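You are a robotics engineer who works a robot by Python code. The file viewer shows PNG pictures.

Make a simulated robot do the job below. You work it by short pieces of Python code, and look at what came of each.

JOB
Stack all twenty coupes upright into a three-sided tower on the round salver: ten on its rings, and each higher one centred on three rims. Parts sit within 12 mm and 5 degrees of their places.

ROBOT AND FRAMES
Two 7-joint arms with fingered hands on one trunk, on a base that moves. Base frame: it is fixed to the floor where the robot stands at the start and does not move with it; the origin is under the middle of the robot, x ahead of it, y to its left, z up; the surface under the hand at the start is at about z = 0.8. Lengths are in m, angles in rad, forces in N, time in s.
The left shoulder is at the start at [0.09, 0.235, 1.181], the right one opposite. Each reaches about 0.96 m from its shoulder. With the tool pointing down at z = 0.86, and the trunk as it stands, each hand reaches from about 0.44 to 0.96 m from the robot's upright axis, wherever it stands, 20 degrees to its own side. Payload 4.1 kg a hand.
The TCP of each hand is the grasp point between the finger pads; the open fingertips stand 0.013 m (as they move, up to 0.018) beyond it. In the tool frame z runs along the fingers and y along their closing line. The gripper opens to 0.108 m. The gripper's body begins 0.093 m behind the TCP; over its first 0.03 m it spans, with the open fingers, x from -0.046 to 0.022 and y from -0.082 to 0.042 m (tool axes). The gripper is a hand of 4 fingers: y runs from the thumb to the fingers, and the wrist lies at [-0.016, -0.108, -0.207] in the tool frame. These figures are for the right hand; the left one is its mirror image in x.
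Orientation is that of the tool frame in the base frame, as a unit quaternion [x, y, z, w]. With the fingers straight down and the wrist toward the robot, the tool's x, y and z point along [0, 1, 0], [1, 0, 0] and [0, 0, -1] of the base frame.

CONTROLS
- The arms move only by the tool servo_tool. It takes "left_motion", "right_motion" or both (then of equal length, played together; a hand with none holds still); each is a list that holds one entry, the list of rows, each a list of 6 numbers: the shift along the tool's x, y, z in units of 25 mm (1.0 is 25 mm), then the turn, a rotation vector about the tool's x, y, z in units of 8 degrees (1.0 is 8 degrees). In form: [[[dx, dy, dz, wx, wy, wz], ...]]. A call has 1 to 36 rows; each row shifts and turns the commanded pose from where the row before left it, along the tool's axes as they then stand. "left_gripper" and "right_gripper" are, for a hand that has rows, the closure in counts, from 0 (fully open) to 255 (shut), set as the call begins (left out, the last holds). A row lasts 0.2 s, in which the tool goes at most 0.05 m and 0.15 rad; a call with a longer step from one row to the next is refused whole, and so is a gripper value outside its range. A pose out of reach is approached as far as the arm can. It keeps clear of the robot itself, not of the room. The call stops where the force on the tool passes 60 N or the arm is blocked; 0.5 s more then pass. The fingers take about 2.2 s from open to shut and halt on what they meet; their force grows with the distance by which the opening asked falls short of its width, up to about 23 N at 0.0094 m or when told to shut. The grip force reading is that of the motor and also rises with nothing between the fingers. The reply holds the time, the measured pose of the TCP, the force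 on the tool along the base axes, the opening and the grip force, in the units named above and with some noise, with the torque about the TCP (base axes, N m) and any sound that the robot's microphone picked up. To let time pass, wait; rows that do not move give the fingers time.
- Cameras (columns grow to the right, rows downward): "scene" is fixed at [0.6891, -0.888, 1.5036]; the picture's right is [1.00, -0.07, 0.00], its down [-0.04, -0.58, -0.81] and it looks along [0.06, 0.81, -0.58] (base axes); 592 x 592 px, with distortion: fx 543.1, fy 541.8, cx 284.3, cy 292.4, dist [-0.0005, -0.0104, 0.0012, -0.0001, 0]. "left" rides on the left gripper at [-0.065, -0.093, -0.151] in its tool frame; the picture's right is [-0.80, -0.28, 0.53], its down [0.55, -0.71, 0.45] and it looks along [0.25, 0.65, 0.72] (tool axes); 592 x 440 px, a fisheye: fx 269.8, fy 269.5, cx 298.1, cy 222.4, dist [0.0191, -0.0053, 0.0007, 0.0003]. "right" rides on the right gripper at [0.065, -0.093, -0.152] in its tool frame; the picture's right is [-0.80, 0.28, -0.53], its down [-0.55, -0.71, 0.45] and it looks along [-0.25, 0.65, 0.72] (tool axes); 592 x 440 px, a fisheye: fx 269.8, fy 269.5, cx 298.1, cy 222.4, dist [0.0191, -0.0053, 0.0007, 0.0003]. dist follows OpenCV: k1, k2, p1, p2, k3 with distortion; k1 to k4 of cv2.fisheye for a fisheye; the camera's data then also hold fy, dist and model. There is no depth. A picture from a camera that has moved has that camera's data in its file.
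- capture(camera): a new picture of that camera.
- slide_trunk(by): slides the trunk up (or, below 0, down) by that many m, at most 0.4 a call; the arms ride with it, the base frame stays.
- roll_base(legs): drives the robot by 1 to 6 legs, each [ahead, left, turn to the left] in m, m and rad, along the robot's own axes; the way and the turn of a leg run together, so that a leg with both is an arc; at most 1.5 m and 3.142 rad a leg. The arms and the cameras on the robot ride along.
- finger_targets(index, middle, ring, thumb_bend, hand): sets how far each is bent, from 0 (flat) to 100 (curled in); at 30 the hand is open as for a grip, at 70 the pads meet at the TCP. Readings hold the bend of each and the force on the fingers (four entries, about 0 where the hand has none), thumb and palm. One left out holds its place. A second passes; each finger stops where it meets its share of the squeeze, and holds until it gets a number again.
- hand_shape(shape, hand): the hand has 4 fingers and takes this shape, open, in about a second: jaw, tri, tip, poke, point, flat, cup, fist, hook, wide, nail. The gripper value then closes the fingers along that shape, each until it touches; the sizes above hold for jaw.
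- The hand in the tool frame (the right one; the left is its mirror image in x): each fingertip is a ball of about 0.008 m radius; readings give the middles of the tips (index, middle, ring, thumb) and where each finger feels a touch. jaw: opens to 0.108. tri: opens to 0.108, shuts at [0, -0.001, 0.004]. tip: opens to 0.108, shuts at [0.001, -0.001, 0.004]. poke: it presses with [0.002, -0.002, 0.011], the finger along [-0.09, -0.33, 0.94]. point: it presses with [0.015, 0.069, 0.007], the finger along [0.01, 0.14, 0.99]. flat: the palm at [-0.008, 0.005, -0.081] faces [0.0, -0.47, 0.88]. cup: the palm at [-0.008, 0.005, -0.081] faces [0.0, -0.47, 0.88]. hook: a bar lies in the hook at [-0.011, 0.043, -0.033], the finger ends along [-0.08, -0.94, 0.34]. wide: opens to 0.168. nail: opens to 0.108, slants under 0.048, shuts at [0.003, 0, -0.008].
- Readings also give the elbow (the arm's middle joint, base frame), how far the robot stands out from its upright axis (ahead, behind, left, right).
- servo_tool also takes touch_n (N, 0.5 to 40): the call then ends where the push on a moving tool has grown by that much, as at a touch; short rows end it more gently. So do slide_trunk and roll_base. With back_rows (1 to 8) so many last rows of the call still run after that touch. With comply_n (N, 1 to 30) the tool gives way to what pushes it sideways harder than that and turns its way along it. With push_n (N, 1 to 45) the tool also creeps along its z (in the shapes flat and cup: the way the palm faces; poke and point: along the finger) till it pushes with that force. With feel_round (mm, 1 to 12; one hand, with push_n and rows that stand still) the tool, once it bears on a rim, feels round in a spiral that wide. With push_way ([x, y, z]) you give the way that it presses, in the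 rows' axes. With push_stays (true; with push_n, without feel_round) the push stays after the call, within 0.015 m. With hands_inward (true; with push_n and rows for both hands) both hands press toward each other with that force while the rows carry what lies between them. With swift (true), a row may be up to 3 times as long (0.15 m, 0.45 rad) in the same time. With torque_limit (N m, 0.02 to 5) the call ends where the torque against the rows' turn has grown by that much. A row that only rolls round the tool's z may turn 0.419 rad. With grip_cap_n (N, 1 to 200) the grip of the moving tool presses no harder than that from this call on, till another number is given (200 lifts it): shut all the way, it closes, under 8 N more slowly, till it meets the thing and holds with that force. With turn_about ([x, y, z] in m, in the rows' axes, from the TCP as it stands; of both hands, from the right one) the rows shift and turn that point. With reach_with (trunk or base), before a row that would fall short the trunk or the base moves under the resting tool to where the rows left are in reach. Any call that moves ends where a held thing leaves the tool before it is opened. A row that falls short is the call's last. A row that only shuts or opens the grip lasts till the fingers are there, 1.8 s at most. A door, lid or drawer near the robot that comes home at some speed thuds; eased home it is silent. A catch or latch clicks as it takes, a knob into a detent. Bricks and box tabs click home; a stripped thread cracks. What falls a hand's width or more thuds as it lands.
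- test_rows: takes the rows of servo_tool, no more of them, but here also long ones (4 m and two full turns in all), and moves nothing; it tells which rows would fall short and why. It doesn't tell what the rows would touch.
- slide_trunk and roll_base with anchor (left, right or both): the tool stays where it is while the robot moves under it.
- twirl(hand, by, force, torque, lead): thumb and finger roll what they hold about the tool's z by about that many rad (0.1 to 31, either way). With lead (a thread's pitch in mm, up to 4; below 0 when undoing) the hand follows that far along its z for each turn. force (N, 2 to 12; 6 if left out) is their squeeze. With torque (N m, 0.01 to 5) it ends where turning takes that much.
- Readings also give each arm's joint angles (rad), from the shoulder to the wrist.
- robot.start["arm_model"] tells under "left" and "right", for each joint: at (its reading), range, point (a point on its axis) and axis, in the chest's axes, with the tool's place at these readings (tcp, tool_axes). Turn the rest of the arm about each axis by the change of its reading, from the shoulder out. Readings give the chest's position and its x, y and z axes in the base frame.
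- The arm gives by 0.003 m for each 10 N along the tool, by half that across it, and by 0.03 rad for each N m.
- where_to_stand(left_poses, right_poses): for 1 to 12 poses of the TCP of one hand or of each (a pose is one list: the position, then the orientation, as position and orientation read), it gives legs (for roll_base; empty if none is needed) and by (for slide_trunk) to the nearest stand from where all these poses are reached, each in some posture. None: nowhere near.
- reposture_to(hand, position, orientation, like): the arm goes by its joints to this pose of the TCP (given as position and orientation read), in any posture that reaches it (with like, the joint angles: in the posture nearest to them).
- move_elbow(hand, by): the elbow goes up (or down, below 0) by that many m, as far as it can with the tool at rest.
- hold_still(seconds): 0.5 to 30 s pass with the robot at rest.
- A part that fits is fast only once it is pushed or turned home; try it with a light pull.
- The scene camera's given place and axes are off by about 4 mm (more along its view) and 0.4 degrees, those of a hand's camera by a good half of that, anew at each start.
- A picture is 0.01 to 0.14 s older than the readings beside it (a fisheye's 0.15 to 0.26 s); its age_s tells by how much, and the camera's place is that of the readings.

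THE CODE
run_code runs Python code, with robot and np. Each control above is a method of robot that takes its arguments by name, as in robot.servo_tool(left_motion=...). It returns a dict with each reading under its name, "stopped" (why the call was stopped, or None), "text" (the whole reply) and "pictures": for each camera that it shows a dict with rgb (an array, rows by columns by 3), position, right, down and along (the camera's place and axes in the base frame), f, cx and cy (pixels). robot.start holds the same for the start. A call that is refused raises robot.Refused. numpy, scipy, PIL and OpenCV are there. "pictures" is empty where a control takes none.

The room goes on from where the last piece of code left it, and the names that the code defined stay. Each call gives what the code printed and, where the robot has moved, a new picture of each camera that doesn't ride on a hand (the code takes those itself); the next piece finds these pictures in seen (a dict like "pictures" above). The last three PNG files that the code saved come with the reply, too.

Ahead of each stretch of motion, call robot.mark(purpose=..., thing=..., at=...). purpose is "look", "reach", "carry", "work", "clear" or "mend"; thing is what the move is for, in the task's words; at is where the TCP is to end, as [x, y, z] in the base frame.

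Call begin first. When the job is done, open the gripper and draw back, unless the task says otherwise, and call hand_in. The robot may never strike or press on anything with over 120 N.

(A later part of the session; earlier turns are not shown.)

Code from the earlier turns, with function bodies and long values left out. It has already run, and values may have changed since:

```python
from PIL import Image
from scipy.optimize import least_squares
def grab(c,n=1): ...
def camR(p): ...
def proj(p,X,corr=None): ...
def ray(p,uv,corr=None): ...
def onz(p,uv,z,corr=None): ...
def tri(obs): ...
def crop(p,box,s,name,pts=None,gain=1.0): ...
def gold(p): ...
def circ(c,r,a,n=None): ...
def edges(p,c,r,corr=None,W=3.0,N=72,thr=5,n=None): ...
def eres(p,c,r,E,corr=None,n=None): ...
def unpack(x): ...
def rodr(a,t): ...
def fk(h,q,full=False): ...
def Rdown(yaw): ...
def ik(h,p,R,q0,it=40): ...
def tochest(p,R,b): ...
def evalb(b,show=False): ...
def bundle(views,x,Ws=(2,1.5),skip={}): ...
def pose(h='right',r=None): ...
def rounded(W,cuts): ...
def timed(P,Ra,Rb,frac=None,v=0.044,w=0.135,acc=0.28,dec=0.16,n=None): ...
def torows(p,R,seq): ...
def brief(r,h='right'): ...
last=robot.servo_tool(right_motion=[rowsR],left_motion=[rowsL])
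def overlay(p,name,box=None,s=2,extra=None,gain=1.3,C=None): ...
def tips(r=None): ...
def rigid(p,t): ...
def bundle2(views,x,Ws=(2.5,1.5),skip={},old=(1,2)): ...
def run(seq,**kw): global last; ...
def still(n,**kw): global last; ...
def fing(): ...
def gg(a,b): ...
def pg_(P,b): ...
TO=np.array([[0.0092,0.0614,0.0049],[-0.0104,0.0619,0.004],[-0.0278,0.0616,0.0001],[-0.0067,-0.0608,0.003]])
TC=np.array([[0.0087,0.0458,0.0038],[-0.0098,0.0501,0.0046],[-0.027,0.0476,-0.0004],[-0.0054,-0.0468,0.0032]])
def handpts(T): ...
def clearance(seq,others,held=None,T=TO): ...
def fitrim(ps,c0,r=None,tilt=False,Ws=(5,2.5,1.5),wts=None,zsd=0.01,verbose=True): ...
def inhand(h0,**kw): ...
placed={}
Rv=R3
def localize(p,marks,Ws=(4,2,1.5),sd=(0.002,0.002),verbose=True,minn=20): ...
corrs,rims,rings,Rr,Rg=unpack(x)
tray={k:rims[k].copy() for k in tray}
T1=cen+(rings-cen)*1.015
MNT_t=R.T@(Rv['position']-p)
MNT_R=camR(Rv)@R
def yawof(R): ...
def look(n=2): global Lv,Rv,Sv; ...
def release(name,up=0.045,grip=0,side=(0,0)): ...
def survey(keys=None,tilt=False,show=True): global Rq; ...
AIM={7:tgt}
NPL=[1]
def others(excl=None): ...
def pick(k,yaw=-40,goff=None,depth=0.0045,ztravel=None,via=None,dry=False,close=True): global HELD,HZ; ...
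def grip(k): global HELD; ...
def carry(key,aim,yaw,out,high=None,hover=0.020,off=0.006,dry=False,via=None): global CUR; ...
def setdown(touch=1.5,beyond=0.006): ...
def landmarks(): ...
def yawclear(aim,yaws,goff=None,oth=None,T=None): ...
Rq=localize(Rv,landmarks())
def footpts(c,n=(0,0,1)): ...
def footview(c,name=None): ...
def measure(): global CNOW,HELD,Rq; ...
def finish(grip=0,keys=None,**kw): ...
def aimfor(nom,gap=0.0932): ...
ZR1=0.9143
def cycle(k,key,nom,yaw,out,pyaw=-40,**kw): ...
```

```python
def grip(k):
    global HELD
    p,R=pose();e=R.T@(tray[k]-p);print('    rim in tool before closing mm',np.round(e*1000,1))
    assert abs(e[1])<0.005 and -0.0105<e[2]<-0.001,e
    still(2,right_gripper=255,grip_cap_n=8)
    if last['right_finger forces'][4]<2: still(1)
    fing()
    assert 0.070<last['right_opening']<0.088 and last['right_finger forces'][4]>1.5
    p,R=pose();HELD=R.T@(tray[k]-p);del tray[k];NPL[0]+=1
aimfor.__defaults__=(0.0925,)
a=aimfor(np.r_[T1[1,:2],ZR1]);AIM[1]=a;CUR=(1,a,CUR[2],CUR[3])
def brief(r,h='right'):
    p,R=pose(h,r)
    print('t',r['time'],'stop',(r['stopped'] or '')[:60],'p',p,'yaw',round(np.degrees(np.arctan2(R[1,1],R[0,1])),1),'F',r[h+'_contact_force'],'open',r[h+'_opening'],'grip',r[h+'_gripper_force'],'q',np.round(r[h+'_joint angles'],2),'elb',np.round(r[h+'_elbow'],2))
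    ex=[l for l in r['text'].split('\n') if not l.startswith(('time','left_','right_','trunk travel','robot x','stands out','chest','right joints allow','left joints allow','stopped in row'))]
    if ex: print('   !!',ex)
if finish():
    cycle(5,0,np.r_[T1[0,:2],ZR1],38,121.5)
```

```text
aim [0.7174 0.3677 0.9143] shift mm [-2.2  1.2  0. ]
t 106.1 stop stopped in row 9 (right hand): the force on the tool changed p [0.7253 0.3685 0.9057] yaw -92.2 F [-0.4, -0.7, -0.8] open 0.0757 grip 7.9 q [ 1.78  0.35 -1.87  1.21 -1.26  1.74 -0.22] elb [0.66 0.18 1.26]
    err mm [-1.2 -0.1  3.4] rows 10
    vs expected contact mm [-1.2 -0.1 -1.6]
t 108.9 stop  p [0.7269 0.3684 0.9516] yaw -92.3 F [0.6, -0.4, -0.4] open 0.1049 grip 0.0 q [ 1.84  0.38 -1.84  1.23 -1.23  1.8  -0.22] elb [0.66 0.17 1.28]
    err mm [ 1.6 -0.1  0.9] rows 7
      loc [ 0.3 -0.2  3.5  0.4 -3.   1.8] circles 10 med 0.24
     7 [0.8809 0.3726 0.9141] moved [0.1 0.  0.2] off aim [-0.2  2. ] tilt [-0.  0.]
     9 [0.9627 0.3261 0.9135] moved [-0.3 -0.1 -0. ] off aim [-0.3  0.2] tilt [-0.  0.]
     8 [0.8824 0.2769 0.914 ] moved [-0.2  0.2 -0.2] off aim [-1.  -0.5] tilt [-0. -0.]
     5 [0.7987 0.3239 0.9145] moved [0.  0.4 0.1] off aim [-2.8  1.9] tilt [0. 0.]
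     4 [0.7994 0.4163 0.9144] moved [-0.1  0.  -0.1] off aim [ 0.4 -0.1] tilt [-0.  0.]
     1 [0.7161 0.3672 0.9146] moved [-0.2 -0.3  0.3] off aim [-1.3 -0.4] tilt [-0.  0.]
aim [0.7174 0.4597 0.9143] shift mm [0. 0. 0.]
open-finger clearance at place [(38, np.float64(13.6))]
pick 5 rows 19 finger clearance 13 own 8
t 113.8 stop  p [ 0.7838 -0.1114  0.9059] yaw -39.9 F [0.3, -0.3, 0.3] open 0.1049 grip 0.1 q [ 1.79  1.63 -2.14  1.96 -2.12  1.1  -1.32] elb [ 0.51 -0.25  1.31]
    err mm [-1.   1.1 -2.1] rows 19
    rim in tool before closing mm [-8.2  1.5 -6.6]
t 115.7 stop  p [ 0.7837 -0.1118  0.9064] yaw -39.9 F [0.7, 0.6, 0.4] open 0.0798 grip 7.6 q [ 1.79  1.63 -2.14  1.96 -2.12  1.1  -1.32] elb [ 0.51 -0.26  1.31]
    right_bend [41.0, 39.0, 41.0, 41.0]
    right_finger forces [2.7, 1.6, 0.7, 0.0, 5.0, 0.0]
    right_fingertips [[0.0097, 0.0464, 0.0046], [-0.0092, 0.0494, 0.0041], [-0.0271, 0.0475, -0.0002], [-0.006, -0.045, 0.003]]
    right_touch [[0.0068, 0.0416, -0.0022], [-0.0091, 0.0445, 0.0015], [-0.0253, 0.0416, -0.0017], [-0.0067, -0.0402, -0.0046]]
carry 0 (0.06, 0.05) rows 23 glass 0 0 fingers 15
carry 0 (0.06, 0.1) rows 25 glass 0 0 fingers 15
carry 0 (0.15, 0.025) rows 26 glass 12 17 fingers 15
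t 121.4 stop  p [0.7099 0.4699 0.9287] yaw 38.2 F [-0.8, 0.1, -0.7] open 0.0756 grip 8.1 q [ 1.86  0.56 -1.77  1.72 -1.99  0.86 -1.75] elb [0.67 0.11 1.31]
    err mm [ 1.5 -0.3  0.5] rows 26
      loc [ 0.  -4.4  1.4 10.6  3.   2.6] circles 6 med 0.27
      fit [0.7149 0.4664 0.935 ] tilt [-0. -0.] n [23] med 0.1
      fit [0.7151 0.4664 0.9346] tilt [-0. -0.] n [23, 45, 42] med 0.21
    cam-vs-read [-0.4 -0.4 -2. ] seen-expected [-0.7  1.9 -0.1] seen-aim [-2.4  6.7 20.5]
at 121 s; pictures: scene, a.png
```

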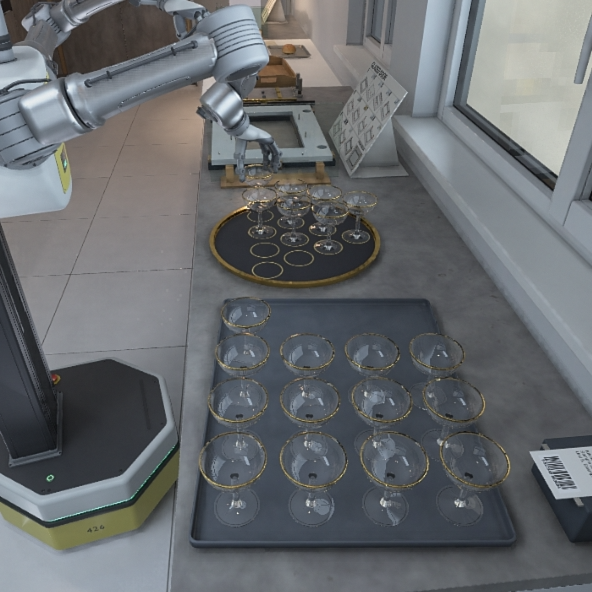

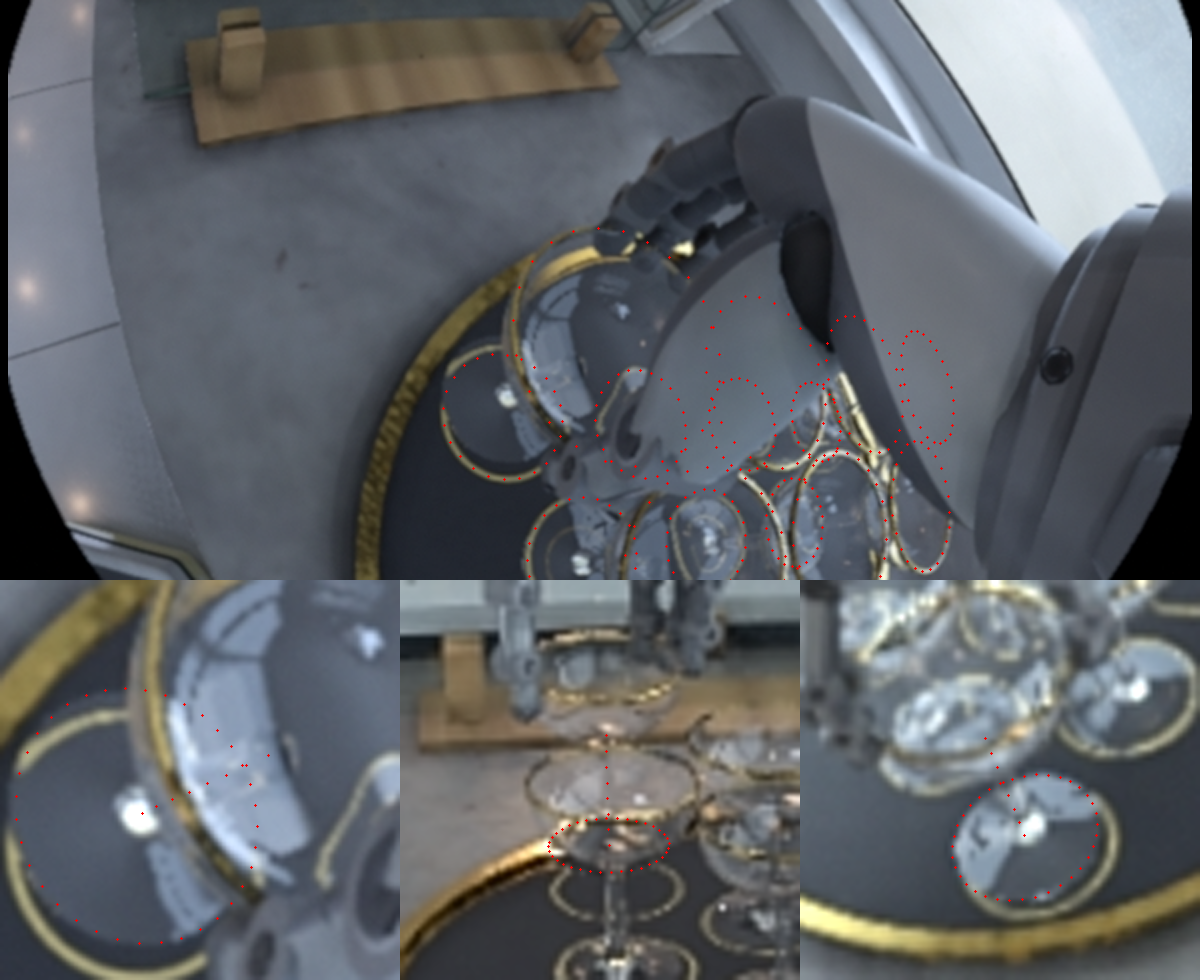

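```python
if finish():
    cycle(11,2,np.r_[T1[2,:2]+[-0.002,0.0005],ZR1],-36,-118.5)
```

```text
t 123.7 stop stopped in row 9 (right hand): the force on the tool changed p [0.712  0.4649 0.908 ] yaw 37.8 F [0.1, -0.3, -0.1] open 0.0765 grip 8.1 q [ 1.82  0.56 -1.78  1.72 -2.04  0.85 -1.72] elb [0.67 0.11 1.3 ]
    err mm [-0.3  1.7  4.8] rows 10
    vs expected contact mm [-0.3  1.7 -0.2]
t 127.4 stop  p [0.7096 0.465  0.9529] yaw 37.5 F [-0.5, -0.2, 0.0] open 0.1047 grip 0.1 q [ 1.88  0.6  -1.75  1.73 -1.92  0.87 -1.8 ] elb [0.67 0.1  1.33]
    err mm [-2.4  0.1 -0.1] rows 7
      loc [ 1.  -6.7  2.1 13.2  5.8 -1. ] circles 7 med 0.24
     7 [0.8809 0.3726 0.9143] moved [-0.   0.   0.1] off aim [-0.2  2.1] tilt [ 0. -0.]
     9 [0.9612 0.3258 0.9135] moved [-1.5 -0.4  0. ] off aim [-1.8 -0.2] tilt [-0.  0.]
     8 [0.8823 0.2765 0.914 ] moved [-0.1 -0.3 -0.1] off aim [-1.  -0.8] tilt [ 0. -0.]
     5 [0.7987 0.3237 0.9143] moved [ 0.1 -0.1 -0.2] off aim [-2.7  1.8] tilt [0. 0.]
     4 [0.8008 0.4158 0.9128] moved [ 1.3 -0.5 -1.6] off aim [ 1.8 -0.6] tilt [-0.  0.]
     1 [0.716  0.3676 0.915 ] moved [-0.1  0.3  0.4] off aim [-1.4 -0.1] tilt [-0. -0.]
     0 [0.7166 0.4612 0.9148] moved [-0.5 -0.2  0.5] off aim [-0.8  1.5] tilt [0. 0.]
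aim [0.7198 0.2739 0.9143] shift mm [0. 0. 0.]
open-finger clearance at place [(-36, np.float64(17.9))]
pick 11 rows 25 finger clearance 13 own 8
t 133.3 stop  p [ 0.9931 -0.2322  0.9076] yaw -39.4 F [0.2, 0.1, 0.2] open 0.1047 grip 0.0 q [ 1.48  1.34 -2.01  0.95 -1.55  0.74 -2.13] elb [ 0.59 -0.2   1.25]
    err mm [ 4.   0.2 -0.4] rows 25
    rim in tool before closing mm [-10.7  -3.   -5. ]
t 135.0 stop  p [ 0.9931 -0.2322  0.9073] yaw -39.4 F [0.0, 0.4, 0.5] open 0.0803 grip 7.3 q [ 1.48  1.34 -2.01  0.95 -1.56  0.74 -2.13] elb [ 0.59 -0.2   1.25]
t 135.7 stop  p [ 0.9931 -0.2323  0.9071] yaw -39.4 F [1.0, 0.4, -0.3] open 0.0775 grip 8.0 q [ 1.48  1.34 -2.01  0.95 -1.55  0.74 -2.13] elb [ 0.59 -0.2   1.25]
    right_bend [45.0, 41.0, 43.0, 40.0]
    right_finger forces [4.5, 1.6, 1.1, 0.0, 7.1, 0.0]
    right_fingertips [[0.0079, 0.0412, 0.005], [-0.0095, 0.0472, 0.0047], [-0.0286, 0.0451, 0.0002], [-0.0049, -0.049, 0.0032]]
    right_touch [[0.0074, 0.0358, 0.0009], [-0.009, 0.0411, 0.0034], [-0.0274, 0.0389, -0.002], [-0.006, -0.0428, -0.0044]]
carry 2 (0.06, 0.05) rows 22 glass 14 17 fingers 18
t 141.4 stop  p [0.7289 0.2748 0.9333] yaw -36.4 F [-0.4, -0.5, -0.6] open 0.0765 grip 7.6 q [ 1.9   0.7  -1.89  1.86 -1.76  1.46 -0.74] elb [0.66 0.06 1.33]
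    err mm [ 3.3 -0.7  4.5] rows 22
      loc [-2.9 -2.7 -0.3  8.5 -8.7  3.1] circles 9 med 0.26
      fit [0.7205 0.2689 0.9387] tilt [ 0. -0.] n [25] med 0.15
      fit [0.7207 0.2685 0.938 ] tilt [ 0. -0.] n [25, 44, 26] med 0.28
    cam-vs-read [-0.5  0.6 -0.3] seen-expected [ 0.5  0.6 -0.4] seen-aim [ 0.9 -5.2 24.1]
at 141 s; pictures: scene, a.png
```

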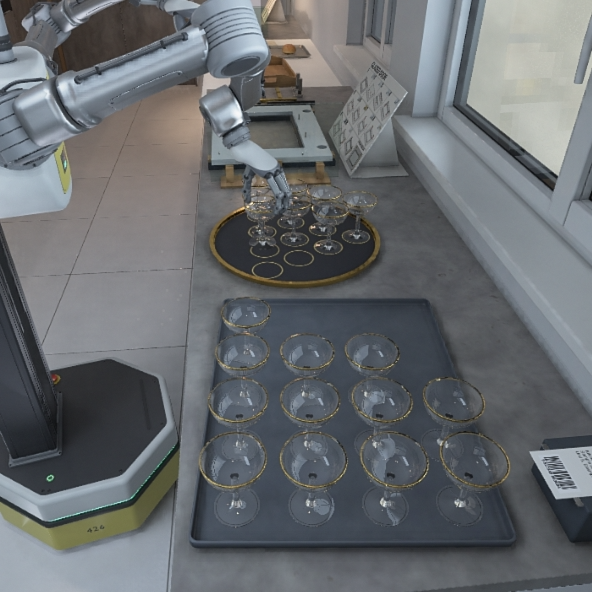

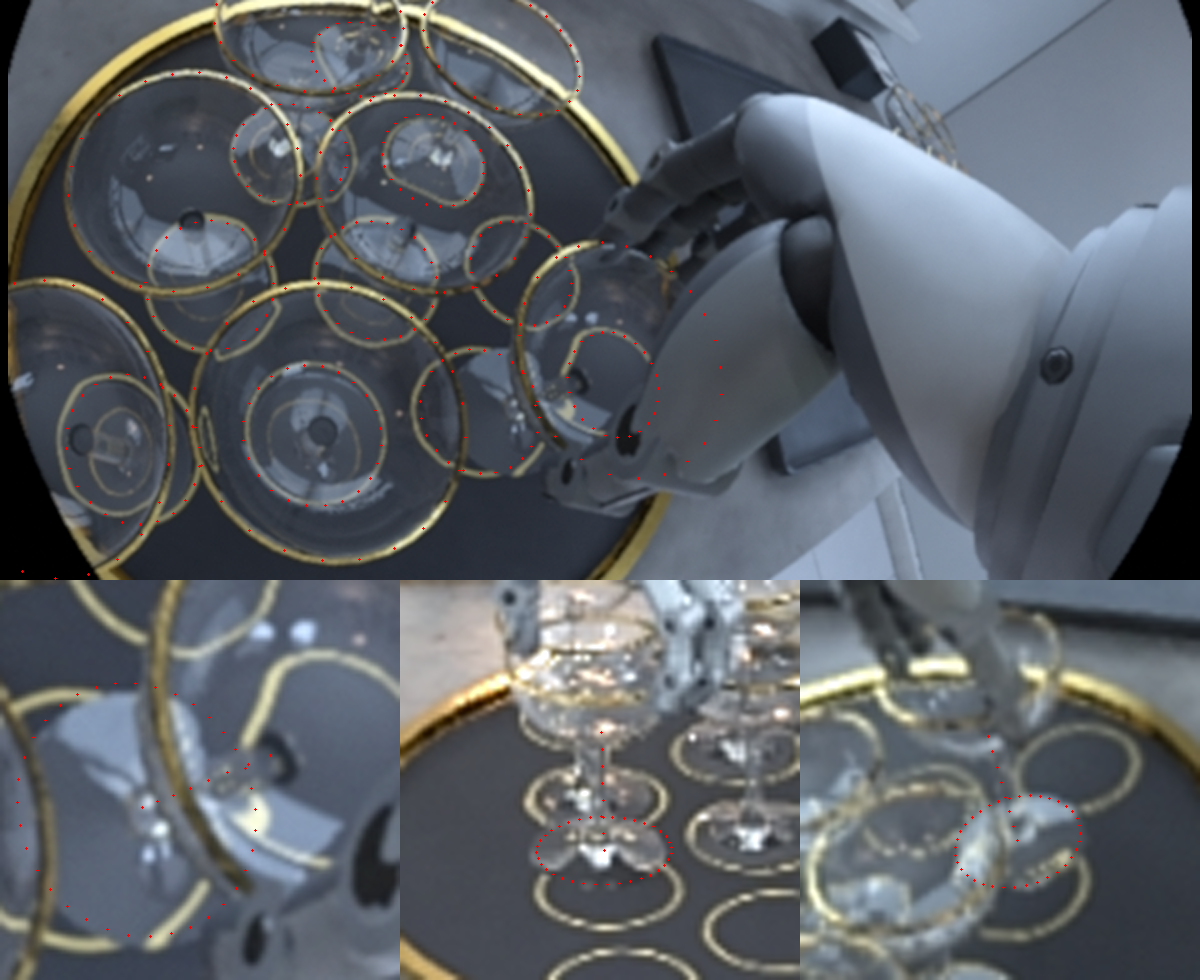

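```python
ZL={0:0.9143}
def level(k): return 0 if isinstance(k,int) else k[0]
def survey(keys=None,tilt=False,show=True,fresh=True):
    global Rq
    if fresh: look(3)
    ks=list(placed);C0=np.array([placed[k] for k in ks]);n=len(ks)
    for i,k in enumerate(ks):
        if level(k)==0: C0[i,2]=ZL[0]
    free=[(c,Rg) for i,c in enumerate(rings) if i not in placed]
    psd=np.tile([0.0012,0.0012,0.0004],(n,1));psd[-1]=[0.004,0.004,0.0004 if level(ks[-1])==0 else 0.002]
    y=np.zeros(6+3*n);sv=np.array([0.002]*3+[0.003]*3)
    for W in (4,2,1.5):
        C=C0+y[6:].reshape(n,3);obs=[]
        for vi,p in enumerate((Rv,Lv,Sv)):
            co=p['corr']+(y[:6] if vi==0 else 0);K=[];EE=[]
            for i in range(n):
                E=edges(p,C[i],Rr,co,W if vi==0 else min(W,1.75))
                if len(E)>15: K+=[i]*len(E);EE.append(E)
            if vi==0:
                for j,(c,r) in enumerate(free):
                    E=edges(p,c,r,co,W)
                    if len(E)>30: K+=[n+j]*len(E);EE.append(E)
            if EE: obs.append((vi,p,np.array(K),np.vstack(EE)))
        def f(y):
            C=np.vstack([C0+y[6:].reshape(n,3)]+[c for c,r in free]);RR=np.r_[np.full(n,Rr),np.full(len(free),Rg)];o=[]
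            for vi,p,K,E in obs:
                X=C[K]+RR[K][:,None]*np.c_[np.cos(E[:,0]),np.sin(E[:,0]),0*E[:,0]]
                e=((proj(p,X,p['corr']+(y[:6] if vi==0 else 0))-E[:,1:3])*E[:,3:5]).sum(1)
                o.append(np.sign(e)*0.5*np.sqrt(np.log1p((e/0.5)**2)))
            return np.r_[np.concatenate(o),y[:6]/sv*0.5,y[6:]/psd.ravel()*0.7]
        y=least_squares(f,y,x_scale=0.001,max_nfev=12).x
    Rq=dict(Rv);Rq['corr']=Rv['corr']+y[:6]
    D=y[6:].reshape(n,3)
    for i,k in enumerate(ks): placed[k]=C0[i]+D[i]
    if show:
        print('    loc',np.round(y[:6]*1000,1),'largest change of the earlier ones mm',round(float(np.abs(D[:-1]).max()*1000),1))
        k=ks[-1];print('    new',k,placed[k],'off aim',np.round((placed[k]-AIM[k])*1000,1))
def report():
    for k,c in placed.items():
        ref=rings[k] if level(k)==0 else np.mean([placed[j] for j in SUP[k]],0)
        nb=sorted(np.linalg.norm(c-o) for j,o in placed.items() if j!=k and level(j)==level(k))
        print(k,c,'off place mm',np.round((c-ref)[:2]*1000,1),'nearest',np.round(np.array(nb[:3])*1000,1))
if finish():
    survey(fresh=False);report()
    overlay(Rq,'a.png',(0,60,440,440),2,C=list(placed.values()))
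    for gx in (0.002,0.004,0.006):
      for dy in (0.0,0.002,0.004):
        a=np.r_[T1[6,:2]+[-0.001,-dy],ZR1]
        for yo in (0.056,0.061):
            T=TO.copy();T[:,1]=np.sign(T[:,1])*yo
            print(gx,dy,yo,max(yawclear(a,range(-20,10,1),goff=[gx,0,0],T=T),key=lambda t:t[1]))
```

```text
t 143.6 stop stopped in row 8 (right hand): the force on the tool changed p [0.7286 0.2831 0.9094] yaw -35.9 F [0.5, 0.5, -2.6] open 0.0758 grip 8.1 q [ 1.86  0.66 -1.9   1.84 -1.8   1.45 -0.71] elb [0.67 0.07 1.32]
    err mm [0.6 3.1 5.2] rows 10
    vs expected contact mm [0.6 3.1 0.2]
t 150.3 stop  p [0.7301 0.2798 0.9549] yaw -35.9 F [-0.1, 0.1, -0.1] open 0.1025 grip 0.0 q [ 1.92  0.72 -1.87  1.86 -1.74  1.49 -0.76] elb [0.66 0.05 1.35]
    err mm [ 1.5 -3.3  0.5] rows 7
    loc [-1.  -0.6  0.7  2.2 -2.8  1.7] largest change of the earlier ones mm 1.4
    new 2 [0.7189 0.2743 0.9143] off aim [-0.9  0.4 -0. ]
    loc [-0.9 -0.5  0.7  1.8 -2.5  2. ] largest change of the earlier ones mm 0.4
    new 2 [0.7189 0.2742 0.9143] off aim [-0.9  0.3  0. ]
7 [0.8807 0.3724 0.9142] off place mm [0.8 2.6] nearest [92.4 93.8 95.7]
9 [0.9623 0.3261 0.9139] off place mm [1.7 0.2] nearest [ 93.8  94.  164. ]
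8 [0.8822 0.2767 0.9141] off place mm [ 0.1 -1.3] nearest [94.  95.7 96.1]
5 [0.7983 0.3236 0.9143] off place mm [-3.1  1.7] nearest [92.4 93.5 93.5]
4 [0.7992 0.4159 0.9143] off place mm [-0.1  2.2] nearest [92.4 92.4 94.4]
1 [0.7155 0.3671 0.9145] off place mm [-5.3  1.3] nearest [92.8 92.9 93.5]
0 [0.7156 0.4599 0.9142] off place mm [-3.   2.2] nearest [ 92.8  94.4 159.4]
2 [0.7189 0.2742 0.9143] off place mm [-4.1  0.1] nearest [ 92.9  93.5 162.9]
0.002 0.0 0.056 (-8, np.float64(0.7))
0.002 0.0 0.061 (-7, np.float64(-1.2))
0.002 0.002 0.056 (-8, np.float64(2.5))
0.002 0.002 0.061 (-7, np.float64(0.6))
0.002 0.004 0.056 (-8, np.float64(4.2))
0.002 0.004 0.061 (-7, np.float64(2.4))
0.004 0.0 0.056 (-8, np.float64(2.3))
0.004 0.0 0.061 (-7, np.float64(0.5))
0.004 0.002 0.056 (-8, np.float64(4.1))
0.004 0.002 0.061 (-7, np.float64(2.3))
0.004 0.004 0.056 (-8, np.float64(5.9))
0.004 0.004 0.061 (-7, np.float64(4.1))
0.006 0.0 0.056 (-7, np.float64(4.0))
0.006 0.0 0.061 (-7, np.float64(2.2))
0.006 0.002 0.056 (-7, np.float64(5.8))
0.006 0.002 0.061 (-7, np.float64(4.0))
0.006 0.004 0.056 (-7, np.float64(7.7))
0.006 0.004 0.061 (-7, np.float64(5.9))
at 150 s; pictures: scene, a.png
```

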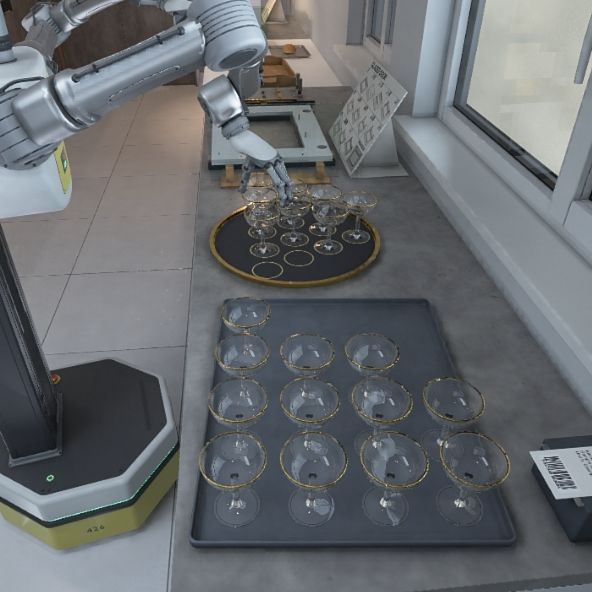

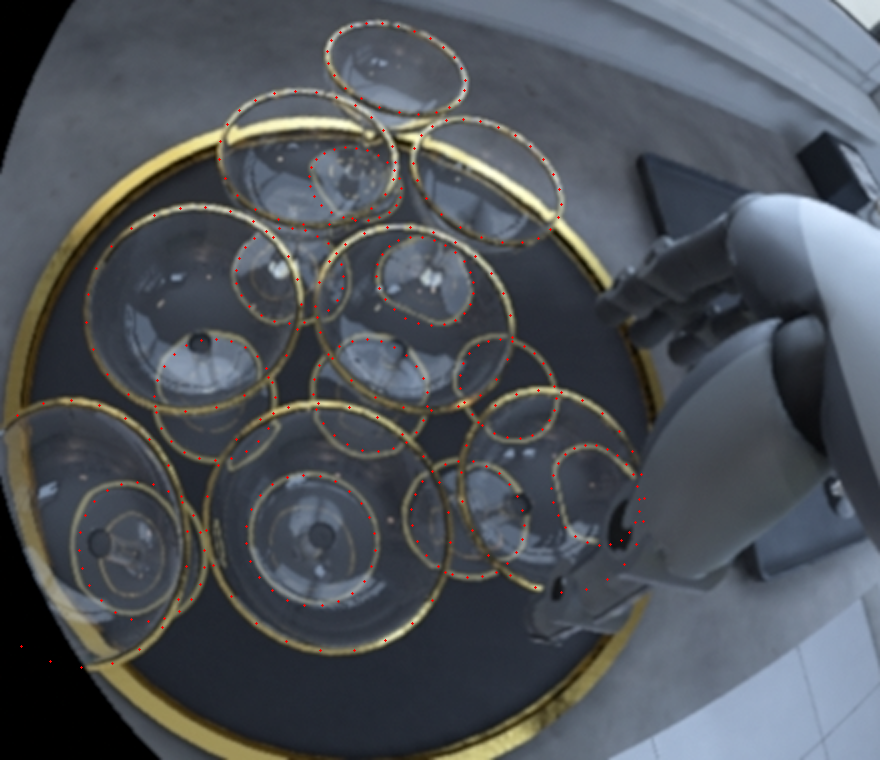

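```python
pick(4,-8,goff=[0.005,0,0],close=False)
p,R=pose();print(R.T@(tray[4]-p))
still(2,right_gripper=255,grip_cap_n=8);fing()
look(3);Rq=localize(Rv,[(c,Rr) for k,c in tray.items() if k!=4]+landmarks())
c=fitrim([Rq,Sv],tray[4],tilt=True,zsd=0.001);print('moved',np.round((c[:3]-tray[4])*1000,1))
top=overlay(Rq,None,(0,110,592,400),2,C=[c[:3]])
Image.fromarray(np.vstack([np.pad(top,((0,0),(8,8),(0,0))),footview(c[:3])])).save('a.png')
```

```text
pick 4 rows 17 finger clearance 30 own 9
t 154.8 stop  p [ 0.673  -0.1145  0.9075] yaw -7.9 F [0.3, -0.5, 0.1] open 0.1025 grip 0.1 q [ 1.82  2.07 -2.2   2.27 -2.26  0.82 -1.91] elb [ 0.35 -0.32  1.28]
    err mm [-0.2  2.1 -0.5] rows 17
[ 0.003   0.0005 -0.005 ]
t 156.3 stop  p [ 0.673  -0.1146  0.9071] yaw -7.9 F [-0.4, -0.7, 0.3] open 0.0772 grip 8.2 q [ 1.82  2.07 -2.2   2.27 -2.26  0.82 -1.91] elb [ 0.35 -0.32  1.28]
    right_bend [40.0, 40.0, 44.0, 42.0]
    right_finger forces [4.4, 2.0, 0.0, 0.1, 6.3, 0.1]
    right_fingertips [[0.0094, 0.0488, 0.0039], [-0.0087, 0.0479, 0.0033], [-0.0272, 0.0425, 0.0], [-0.0058, -0.0456, 0.0027]]
    right_touch [[0.0079, 0.0449, -0.0042], [-0.0079, 0.042, 0.0027], None, [-0.0022, -0.0413, -0.0059]]
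      loc [-0.4 -1.7 -0.6  1.7 -1.   2.2] circles 6 med 0.09
      fit [ 0.674  -0.1111  0.9127] tilt [-0.5 -0.7] n [37, 37] med 0.15
moved [0.1 0.6 0.2]
at 156 s; pictures: scene, a.png
```

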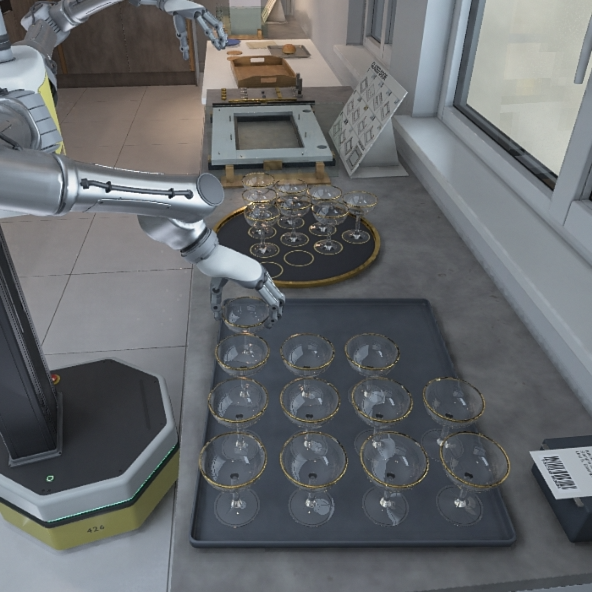

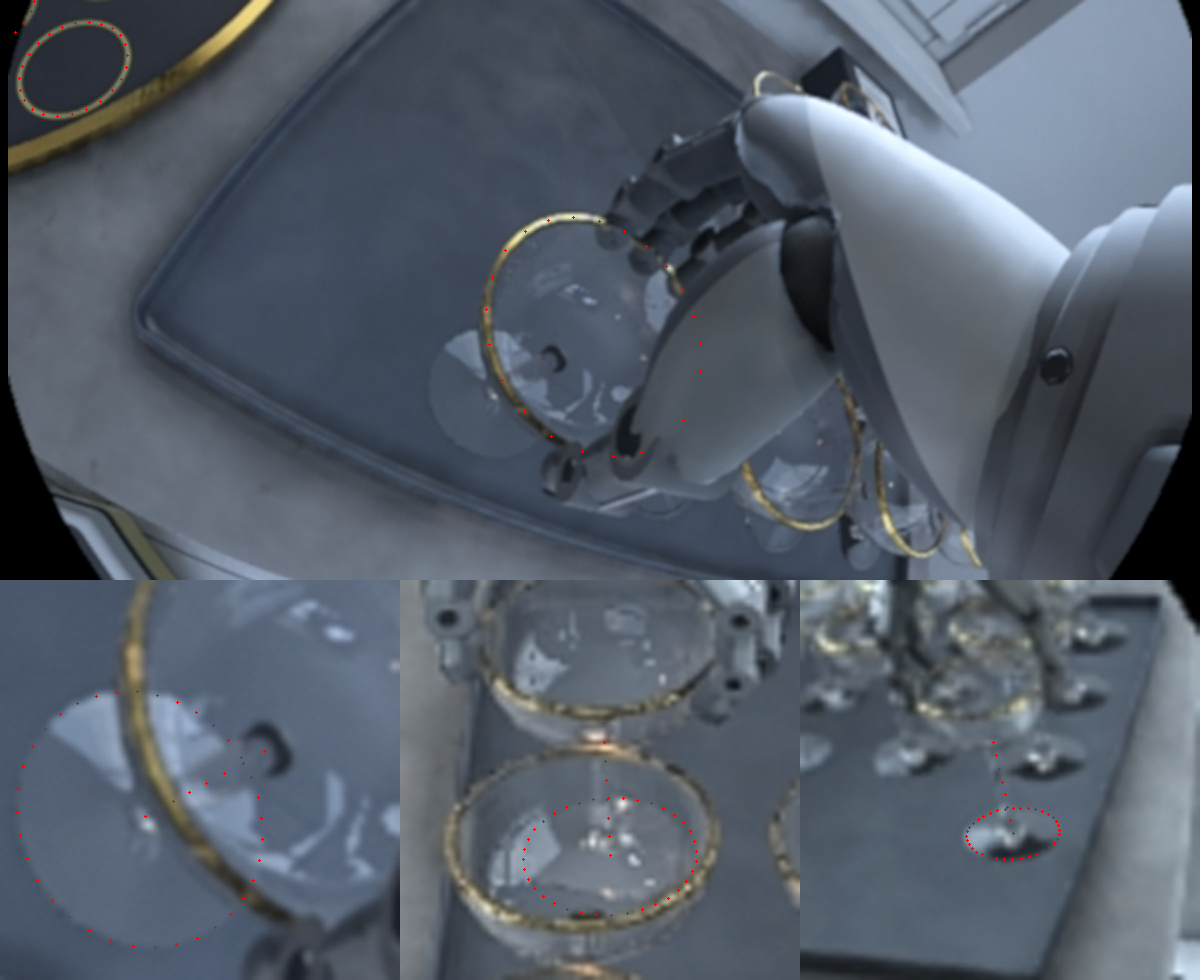

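```python
p,R=pose();HELD=R.T@(c[:3]-p);HELD[2]=(R.T@(tray[4]-p))[2];print(HELD);del tray[4];NPL[0]+=1
TC0=TC.copy();TC=np.array(last['right_fingertips'])
a=np.r_[T1[6,:2]+[-0.0015,-0.0035],ZR1];print(a-rings[6])
T=TO.copy();T[:,1]=np.sign(T[:,1])*0.055
print(yawclear(a,range(-12,-2,1),goff=[HELD[0],HELD[1],0],T=T))
carry(6,a,-8,-88.5);fing()
```

```text
[ 0.0037  0.0005 -0.0054]
[-0.0015 -0.0049  0.107 ]
[(-12, np.float64(1.7)), (-11, np.float64(2.5)), (-10, np.float64(3.4)), (-9, np.float64(4.3)), (-8, np.float64(5.2)), (-7, np.float64(5.6)), (-6, np.float64(4.8)), (-5, np.float64(3.9)), (-4, np.float64(3.1)), (-3, np.float64(2.2))]
carry 6 (0.06, 0.05) rows 17 glass 13 17 fingers 16
t 161.0 stop  p [0.8005 0.2163 0.9269] yaw -8.0 F [-0.1, 0.3, -0.3] open 0.0773 grip 8.2 q [ 1.76  1.01 -1.83  1.91 -2.05  1.18 -1.33] elb [ 0.65 -0.07  1.31]
    err mm [-0.8  0.7 -2. ] rows 17
      loc [-1.6 -2.   1.2  2.  -1.3  4.4] circles 8 med 0.18
      fit [0.8015 0.2193 0.9324] tilt [-0. -0.] n [35] med 0.17
      fit [0.8014 0.2193 0.9325] tilt [ 0. -0.] n [35, 43, 49] med 0.29
    cam-vs-read [-1.8 -0.1 -0. ] seen-expected [-0.1 -0.5  0.2] seen-aim [-0.7 -5.9 18.2]
    right_bend [40.0, 41.0, 45.0, 42.0]
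    right_finger forces [5.5, 3.1, 0.1, 0.0, 8.2, 0.1]
    right_fingertips [[0.0081, 0.0485, 0.0027], [-0.0086, 0.0468, 0.0032], [-0.0268, 0.0419, -0.0006], [-0.0058, -0.0456, 0.0027]]
    right_touch [[0.008, 0.0446, -0.0044], [-0.0078, 0.0413, 0.0031], None, [-0.0037, -0.0403, -0.0056]]
at 161 s; pictures: scene, a.png
```

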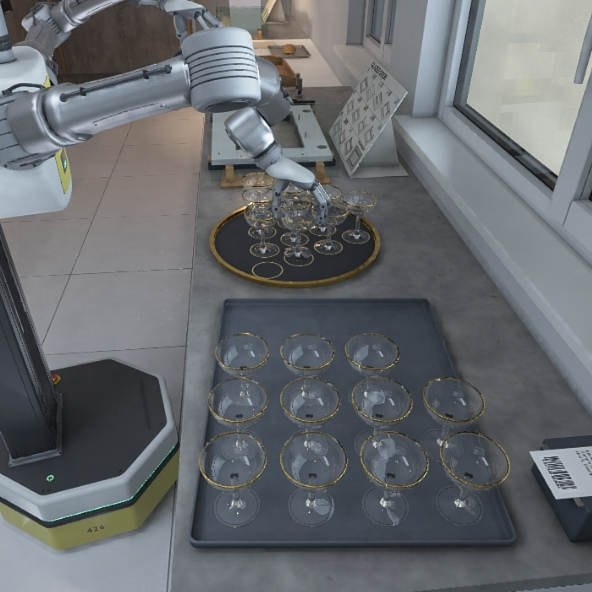

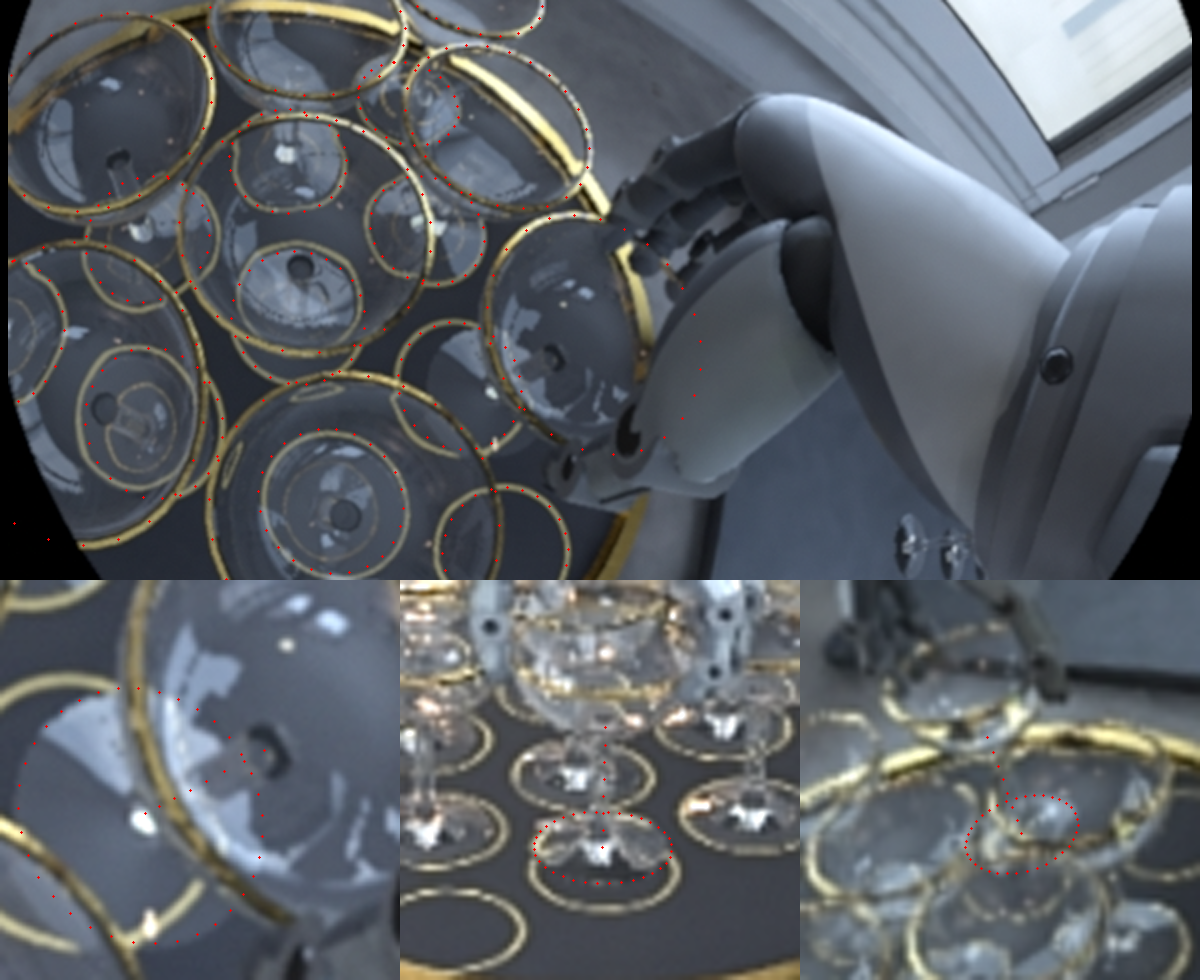

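```python
ok,c=setdown();print(ok,c-CUR[1]);fing()
look(3);Rq=localize(Rv,landmarks());c1=fitrim([Rq,Lv,Sv],np.r_[c[:2],ZR1],zsd=0.001)[:3];print('off aim',c1-CUR[1],'off ring',c1-rings[6])
p,R=pose();dp=c1-(p+R@HELD);dp[2]=0
for yo in (0.048,0.053,0.057,0.061):
    T=TO.copy();T[:,1]=np.sign(T[:,1])*yo;H=p+dp+handpts(T)@R.T
    print(yo,{k:round(1000*(pg_(H,placed[k]).min()-0.0085),1) for k in (2,8)})
top=overlay(Rq,None,(0,110,592,400),2,C=[c1]+list(placed.values()))
Image.fromarray(np.vstack([np.pad(top,((0,0),(8,8),(0,0))),footview(c1)])).save('a.png')
```

```text
t 163.4 stop stopped in row 10 (right hand): the force on the tool change p [0.8027 0.2208 0.9081] yaw -8.1 F [0.1, -0.6, -0.1] open 0.0774 grip 8.2 q [ 1.75  0.97 -1.86  1.89 -2.09  1.17 -1.28] elb [ 0.66 -0.05  1.3 ]
    err mm [ 1.5 -1.4  4.4] rows 10
    vs expected contact mm [ 1.5 -1.4 -0.6]
True [ 0.0015 -0.0014 -0.0006]
    right_bend [40.0, 41.0, 45.0, 42.0]
    right_finger forces [5.5, 2.9, 0.0, 0.0, 8.0, 0.0]
    right_fingertips [[0.0081, 0.0485, 0.0027], [-0.0086, 0.0468, 0.0032], [-0.0268, 0.0419, -0.0006], [-0.0058, -0.0456, 0.0027]]
    right_touch [[0.0073, 0.0447, -0.0053], [-0.0081, 0.0402, 0.0031], None, [-0.0026, -0.0416, -0.0062]]
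      loc [-0.5 -0.9 -0.3  2.  -3.6  2.4] circles 8 med 0.21
      fit [0.8031 0.2243 0.9141] tilt [-0. -0.] n [33, 31, 39] med 0.18
off aim [ 0.0009 -0.0009 -0.0002] off ring [-0.0006 -0.0058  0.1069]
0.048 {2: np.float64(10.8), 8: np.float64(9.3)}
0.053 {2: np.float64(7.6), 8: np.float64(7.6)}
0.057 {2: np.float64(5.2), 8: np.float64(6.5)}
0.061 {2: np.float64(3.1), 8: np.float64(5.7)}
at 163 s; pictures: scene, a.png
```

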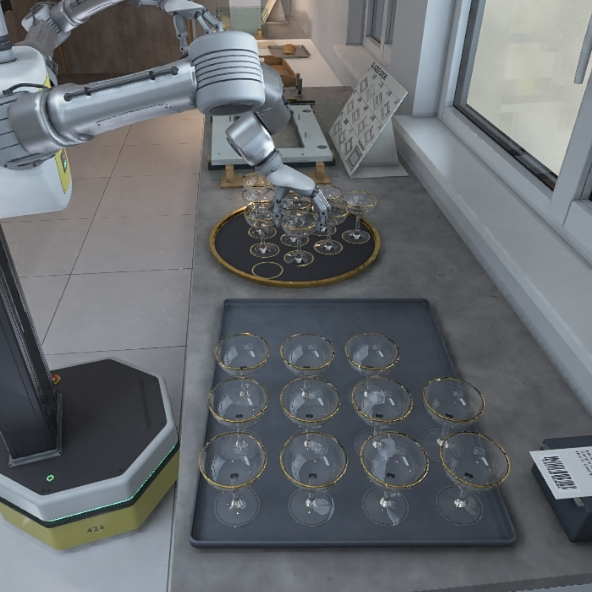

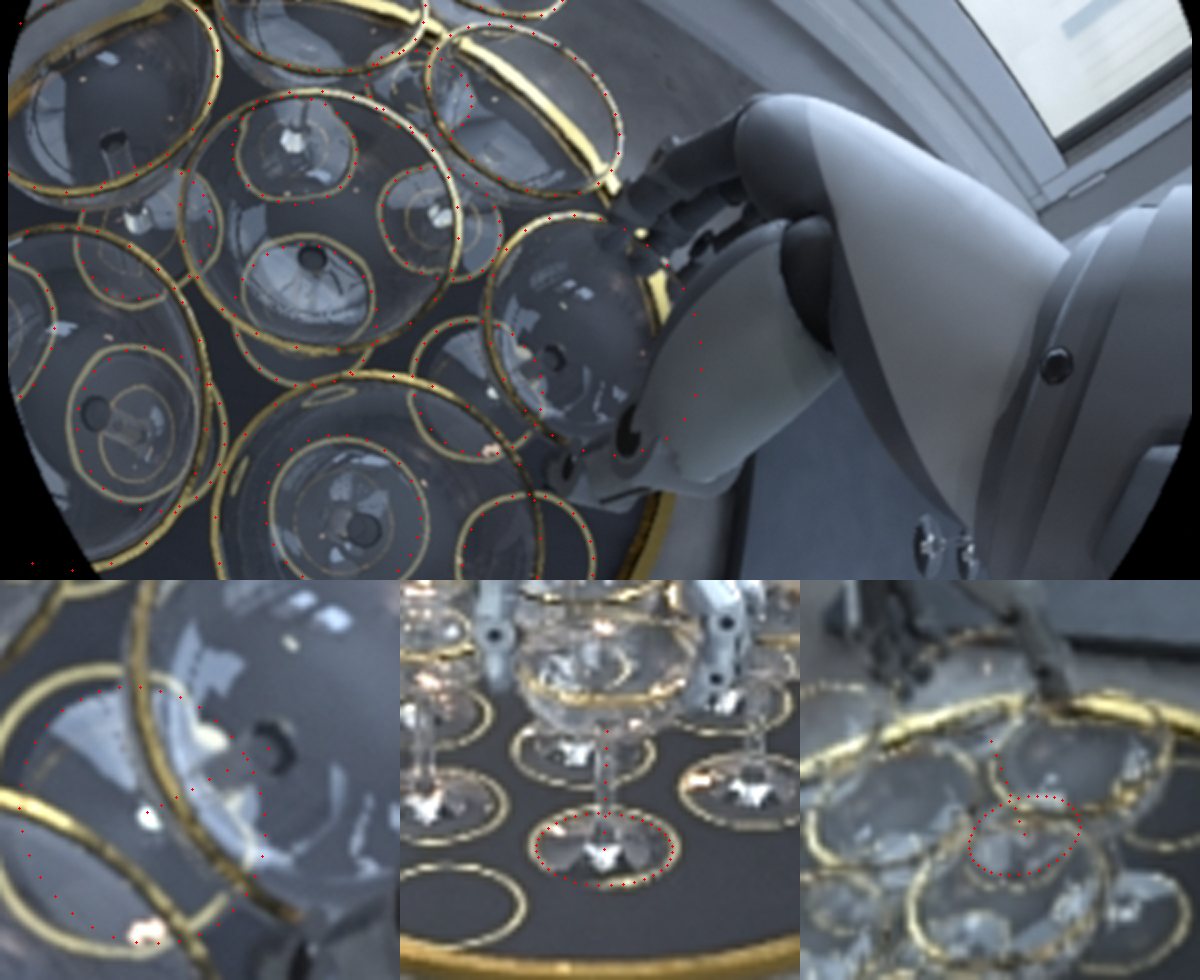

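```python
release('coupe 9 in the tower',grip=28,side=(0,-0.008));print(last['right_fingertips'])
TC=TC0.copy()
placed[6]=np.r_[c1[:2],ZR1];survey();report()
assert np.linalg.norm(placed[6][:2]-rings[6][:2])<0.008
cycle(10,3,np.r_[T1[3,:2],ZR1],-36,-118.5)
```

```text
t 166.3 stop  p [0.802  0.2141 0.9535] yaw -8.0 F [0.6, 0.0, 0.3] open 0.0958 grip 0.2 q [ 1.81  1.04 -1.83  1.91 -2.    1.19 -1.38] elb [ 0.64 -0.07  1.33]
    err mm [-0.7  1.3  0.4] rows 7
[[0.0091, 0.0544, 0.0032], [-0.0096, 0.056, 0.0042], [-0.0276, 0.0555, 0.0006], [-0.0074, -0.0559, 0.0032]]
    loc [-2.  -2.3  1.9  2.8  0.1  3.4] largest change of the earlier ones mm 1.0
    new 6 [0.8027 0.2244 0.9144] off aim [ 0.5 -0.7  0.1]
7 [0.8805 0.3723 0.914 ] off place mm [0.6 2.4] nearest [92.2 93.5 95.5]
9 [0.9619 0.3262 0.9136] off place mm [1.2 0.3] nearest [ 93.5  93.9 163.8]
8 [0.882  0.2768 0.9141] off place mm [-0.2 -1.3] nearest [93.9 95.  95.5]
5 [0.7981 0.3234 0.9143] off place mm [-3.4  1.5] nearest [92.3 93.2 93.5]
4 [0.7992 0.4157 0.9141] off place mm [-0.1  2. ] nearest [92.2 92.3 95.1]
1 [0.7156 0.3668 0.9144] off place mm [-5.2  1. ] nearest [92.8 93.2 94.1]
0 [0.7154 0.4609 0.9146] off place mm [-3.2  3.2] nearest [ 94.1  95.1 160.4]
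2 [0.7187 0.274  0.9146] off place mm [-4.2 -0.2] nearest [92.8 93.5 97.5]
6 [0.8027 0.2244 0.9144] off place mm [-0.9 -5.6] nearest [95.  97.5 99.1]
aim [0.7221 0.1791 0.9143] shift mm [-1.8 -1.   0. ]
open-finger clearance at place [(-36, np.float64(14.8))]
pick 10 rows 18 finger clearance 13 own 8
t 171.1 stop  p [ 0.8818 -0.2256  0.9089] yaw -39.8 F [-0.6, -0.3, 0.6] open 0.1071 grip 0.1 q [ 1.6   1.61 -2.03  1.47 -1.9   0.84 -1.78] elb [ 0.51 -0.26  1.29]
    err mm [-1.4 -0.4  0.9] rows 18
    rim in tool before closing mm [-6.8  0.8 -3.6]
t 173.2 stop  p [ 0.8834 -0.2261  0.9081] yaw -39.8 F [0.1, -0.3, 0.7] open 0.0893 grip 7.8 q [ 1.6   1.61 -2.03  1.46 -1.9   0.84 -1.78] elb [ 0.51 -0.25  1.29]
    right_bend [34.0, 39.0, 40.0, 39.0]
    right_finger forces [0.3, 4.2, 0.1, 0.0, 4.5, 0.0]
    right_fingertips [[0.007, 0.0519, 0.0058], [-0.0102, 0.0501, 0.0041], [-0.0274, 0.0491, -0.0006], [-0.0049, -0.0461, 0.0033]]
    right_touch [[0.0061, 0.0433, -0.0028], [-0.009, 0.0448, 0.003], None, [-0.0058, -0.0396, -0.003]]
Traceback (most recent call last):
  File "code33", line 6, in <module>
    cycle(10,3,np.r_[T1[3,:2],ZR1],-36,-118.5)
    ~~~~~^^^^^^^^^^^^^^^^^^^^^^^^^^^^^^^^^^^^^
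  File "code26", line 5, in cycle
    pick(k,pyaw)
    ~~~~^^^^^^^^
  File "code18", line 18, in pick
    if close: grip(k)
              ~~~~^^^
  File "code27", line 9, in grip
    assert 0.070<last['right_opening']<0.088 and last['right_finger forces'][4]>1.5
           ^^^^^^^^^^^^^^^^^^^^^^^^^^^^^^^^^^^^^^^^^^^^^^^^^^^^^^^^^^^^^^^^^^^^^^^^
AssertionError
at 173 s; pictures: scene
```

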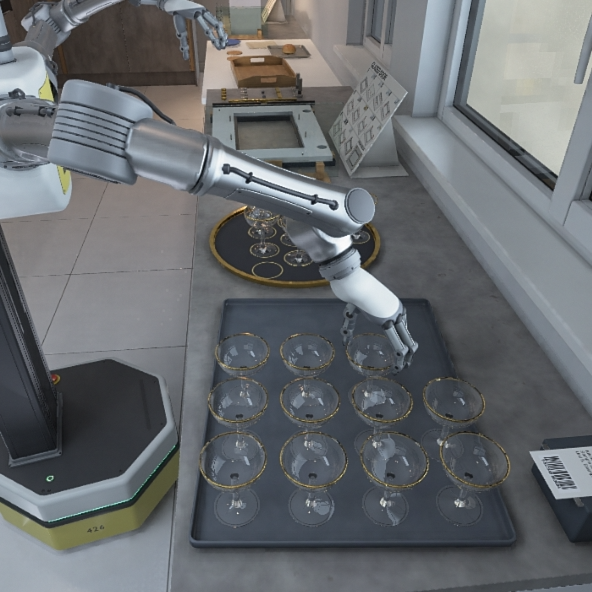

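```python
still(2);fing()
look(3);Rq=localize(Rv,[(c,Rr) for k,c in tray.items() if k!=10]+landmarks())
c=fitrim([Rq,Sv],tray[10],tilt=True,zsd=0.001);print('moved',np.round((c[:3]-tray[10])*1000,1))
top=overlay(Rq,None,(190,150,390,350),6,C=[c[:3]],extra=tips())
Image.fromarray(np.vstack([top,footview(c[:3])])).save('a.png')
```

```text
t 174.1 stop  p [ 0.8834 -0.2261  0.9082] yaw -39.8 F [0.2, -1.3, -0.4] open 0.0881 grip 8.7 q [ 1.6   1.61 -2.03  1.46 -1.9   0.84 -1.78] elb [ 0.51 -0.26  1.29]
    right_bend [35.0, 39.0, 40.0, 40.0]
    right_finger forces [2.5, 3.7, 0.1, 0.0, 5.5, 0.0]
    right_fingertips [[0.0079, 0.0518, 0.007], [-0.0095, 0.049, 0.0046], [-0.0274, 0.0491, -0.0006], [-0.0049, -0.0461, 0.0033]]
    right_touch [[0.0065, 0.0418, -0.003], [-0.0088, 0.0431, 0.0028], None, [-0.0061, -0.0408, -0.0029]]
      loc [-1.3  0.9 -0.1 -5.4 -2.1  3.4] circles 4 med 0.16
      fit [ 0.8789 -0.2315  0.9126] tilt [-0.3  0.1] n [30, 47] med 0.14
moved [ 0.8 -0.1  0.1]
at 174 s; pictures: scene, a.png
```

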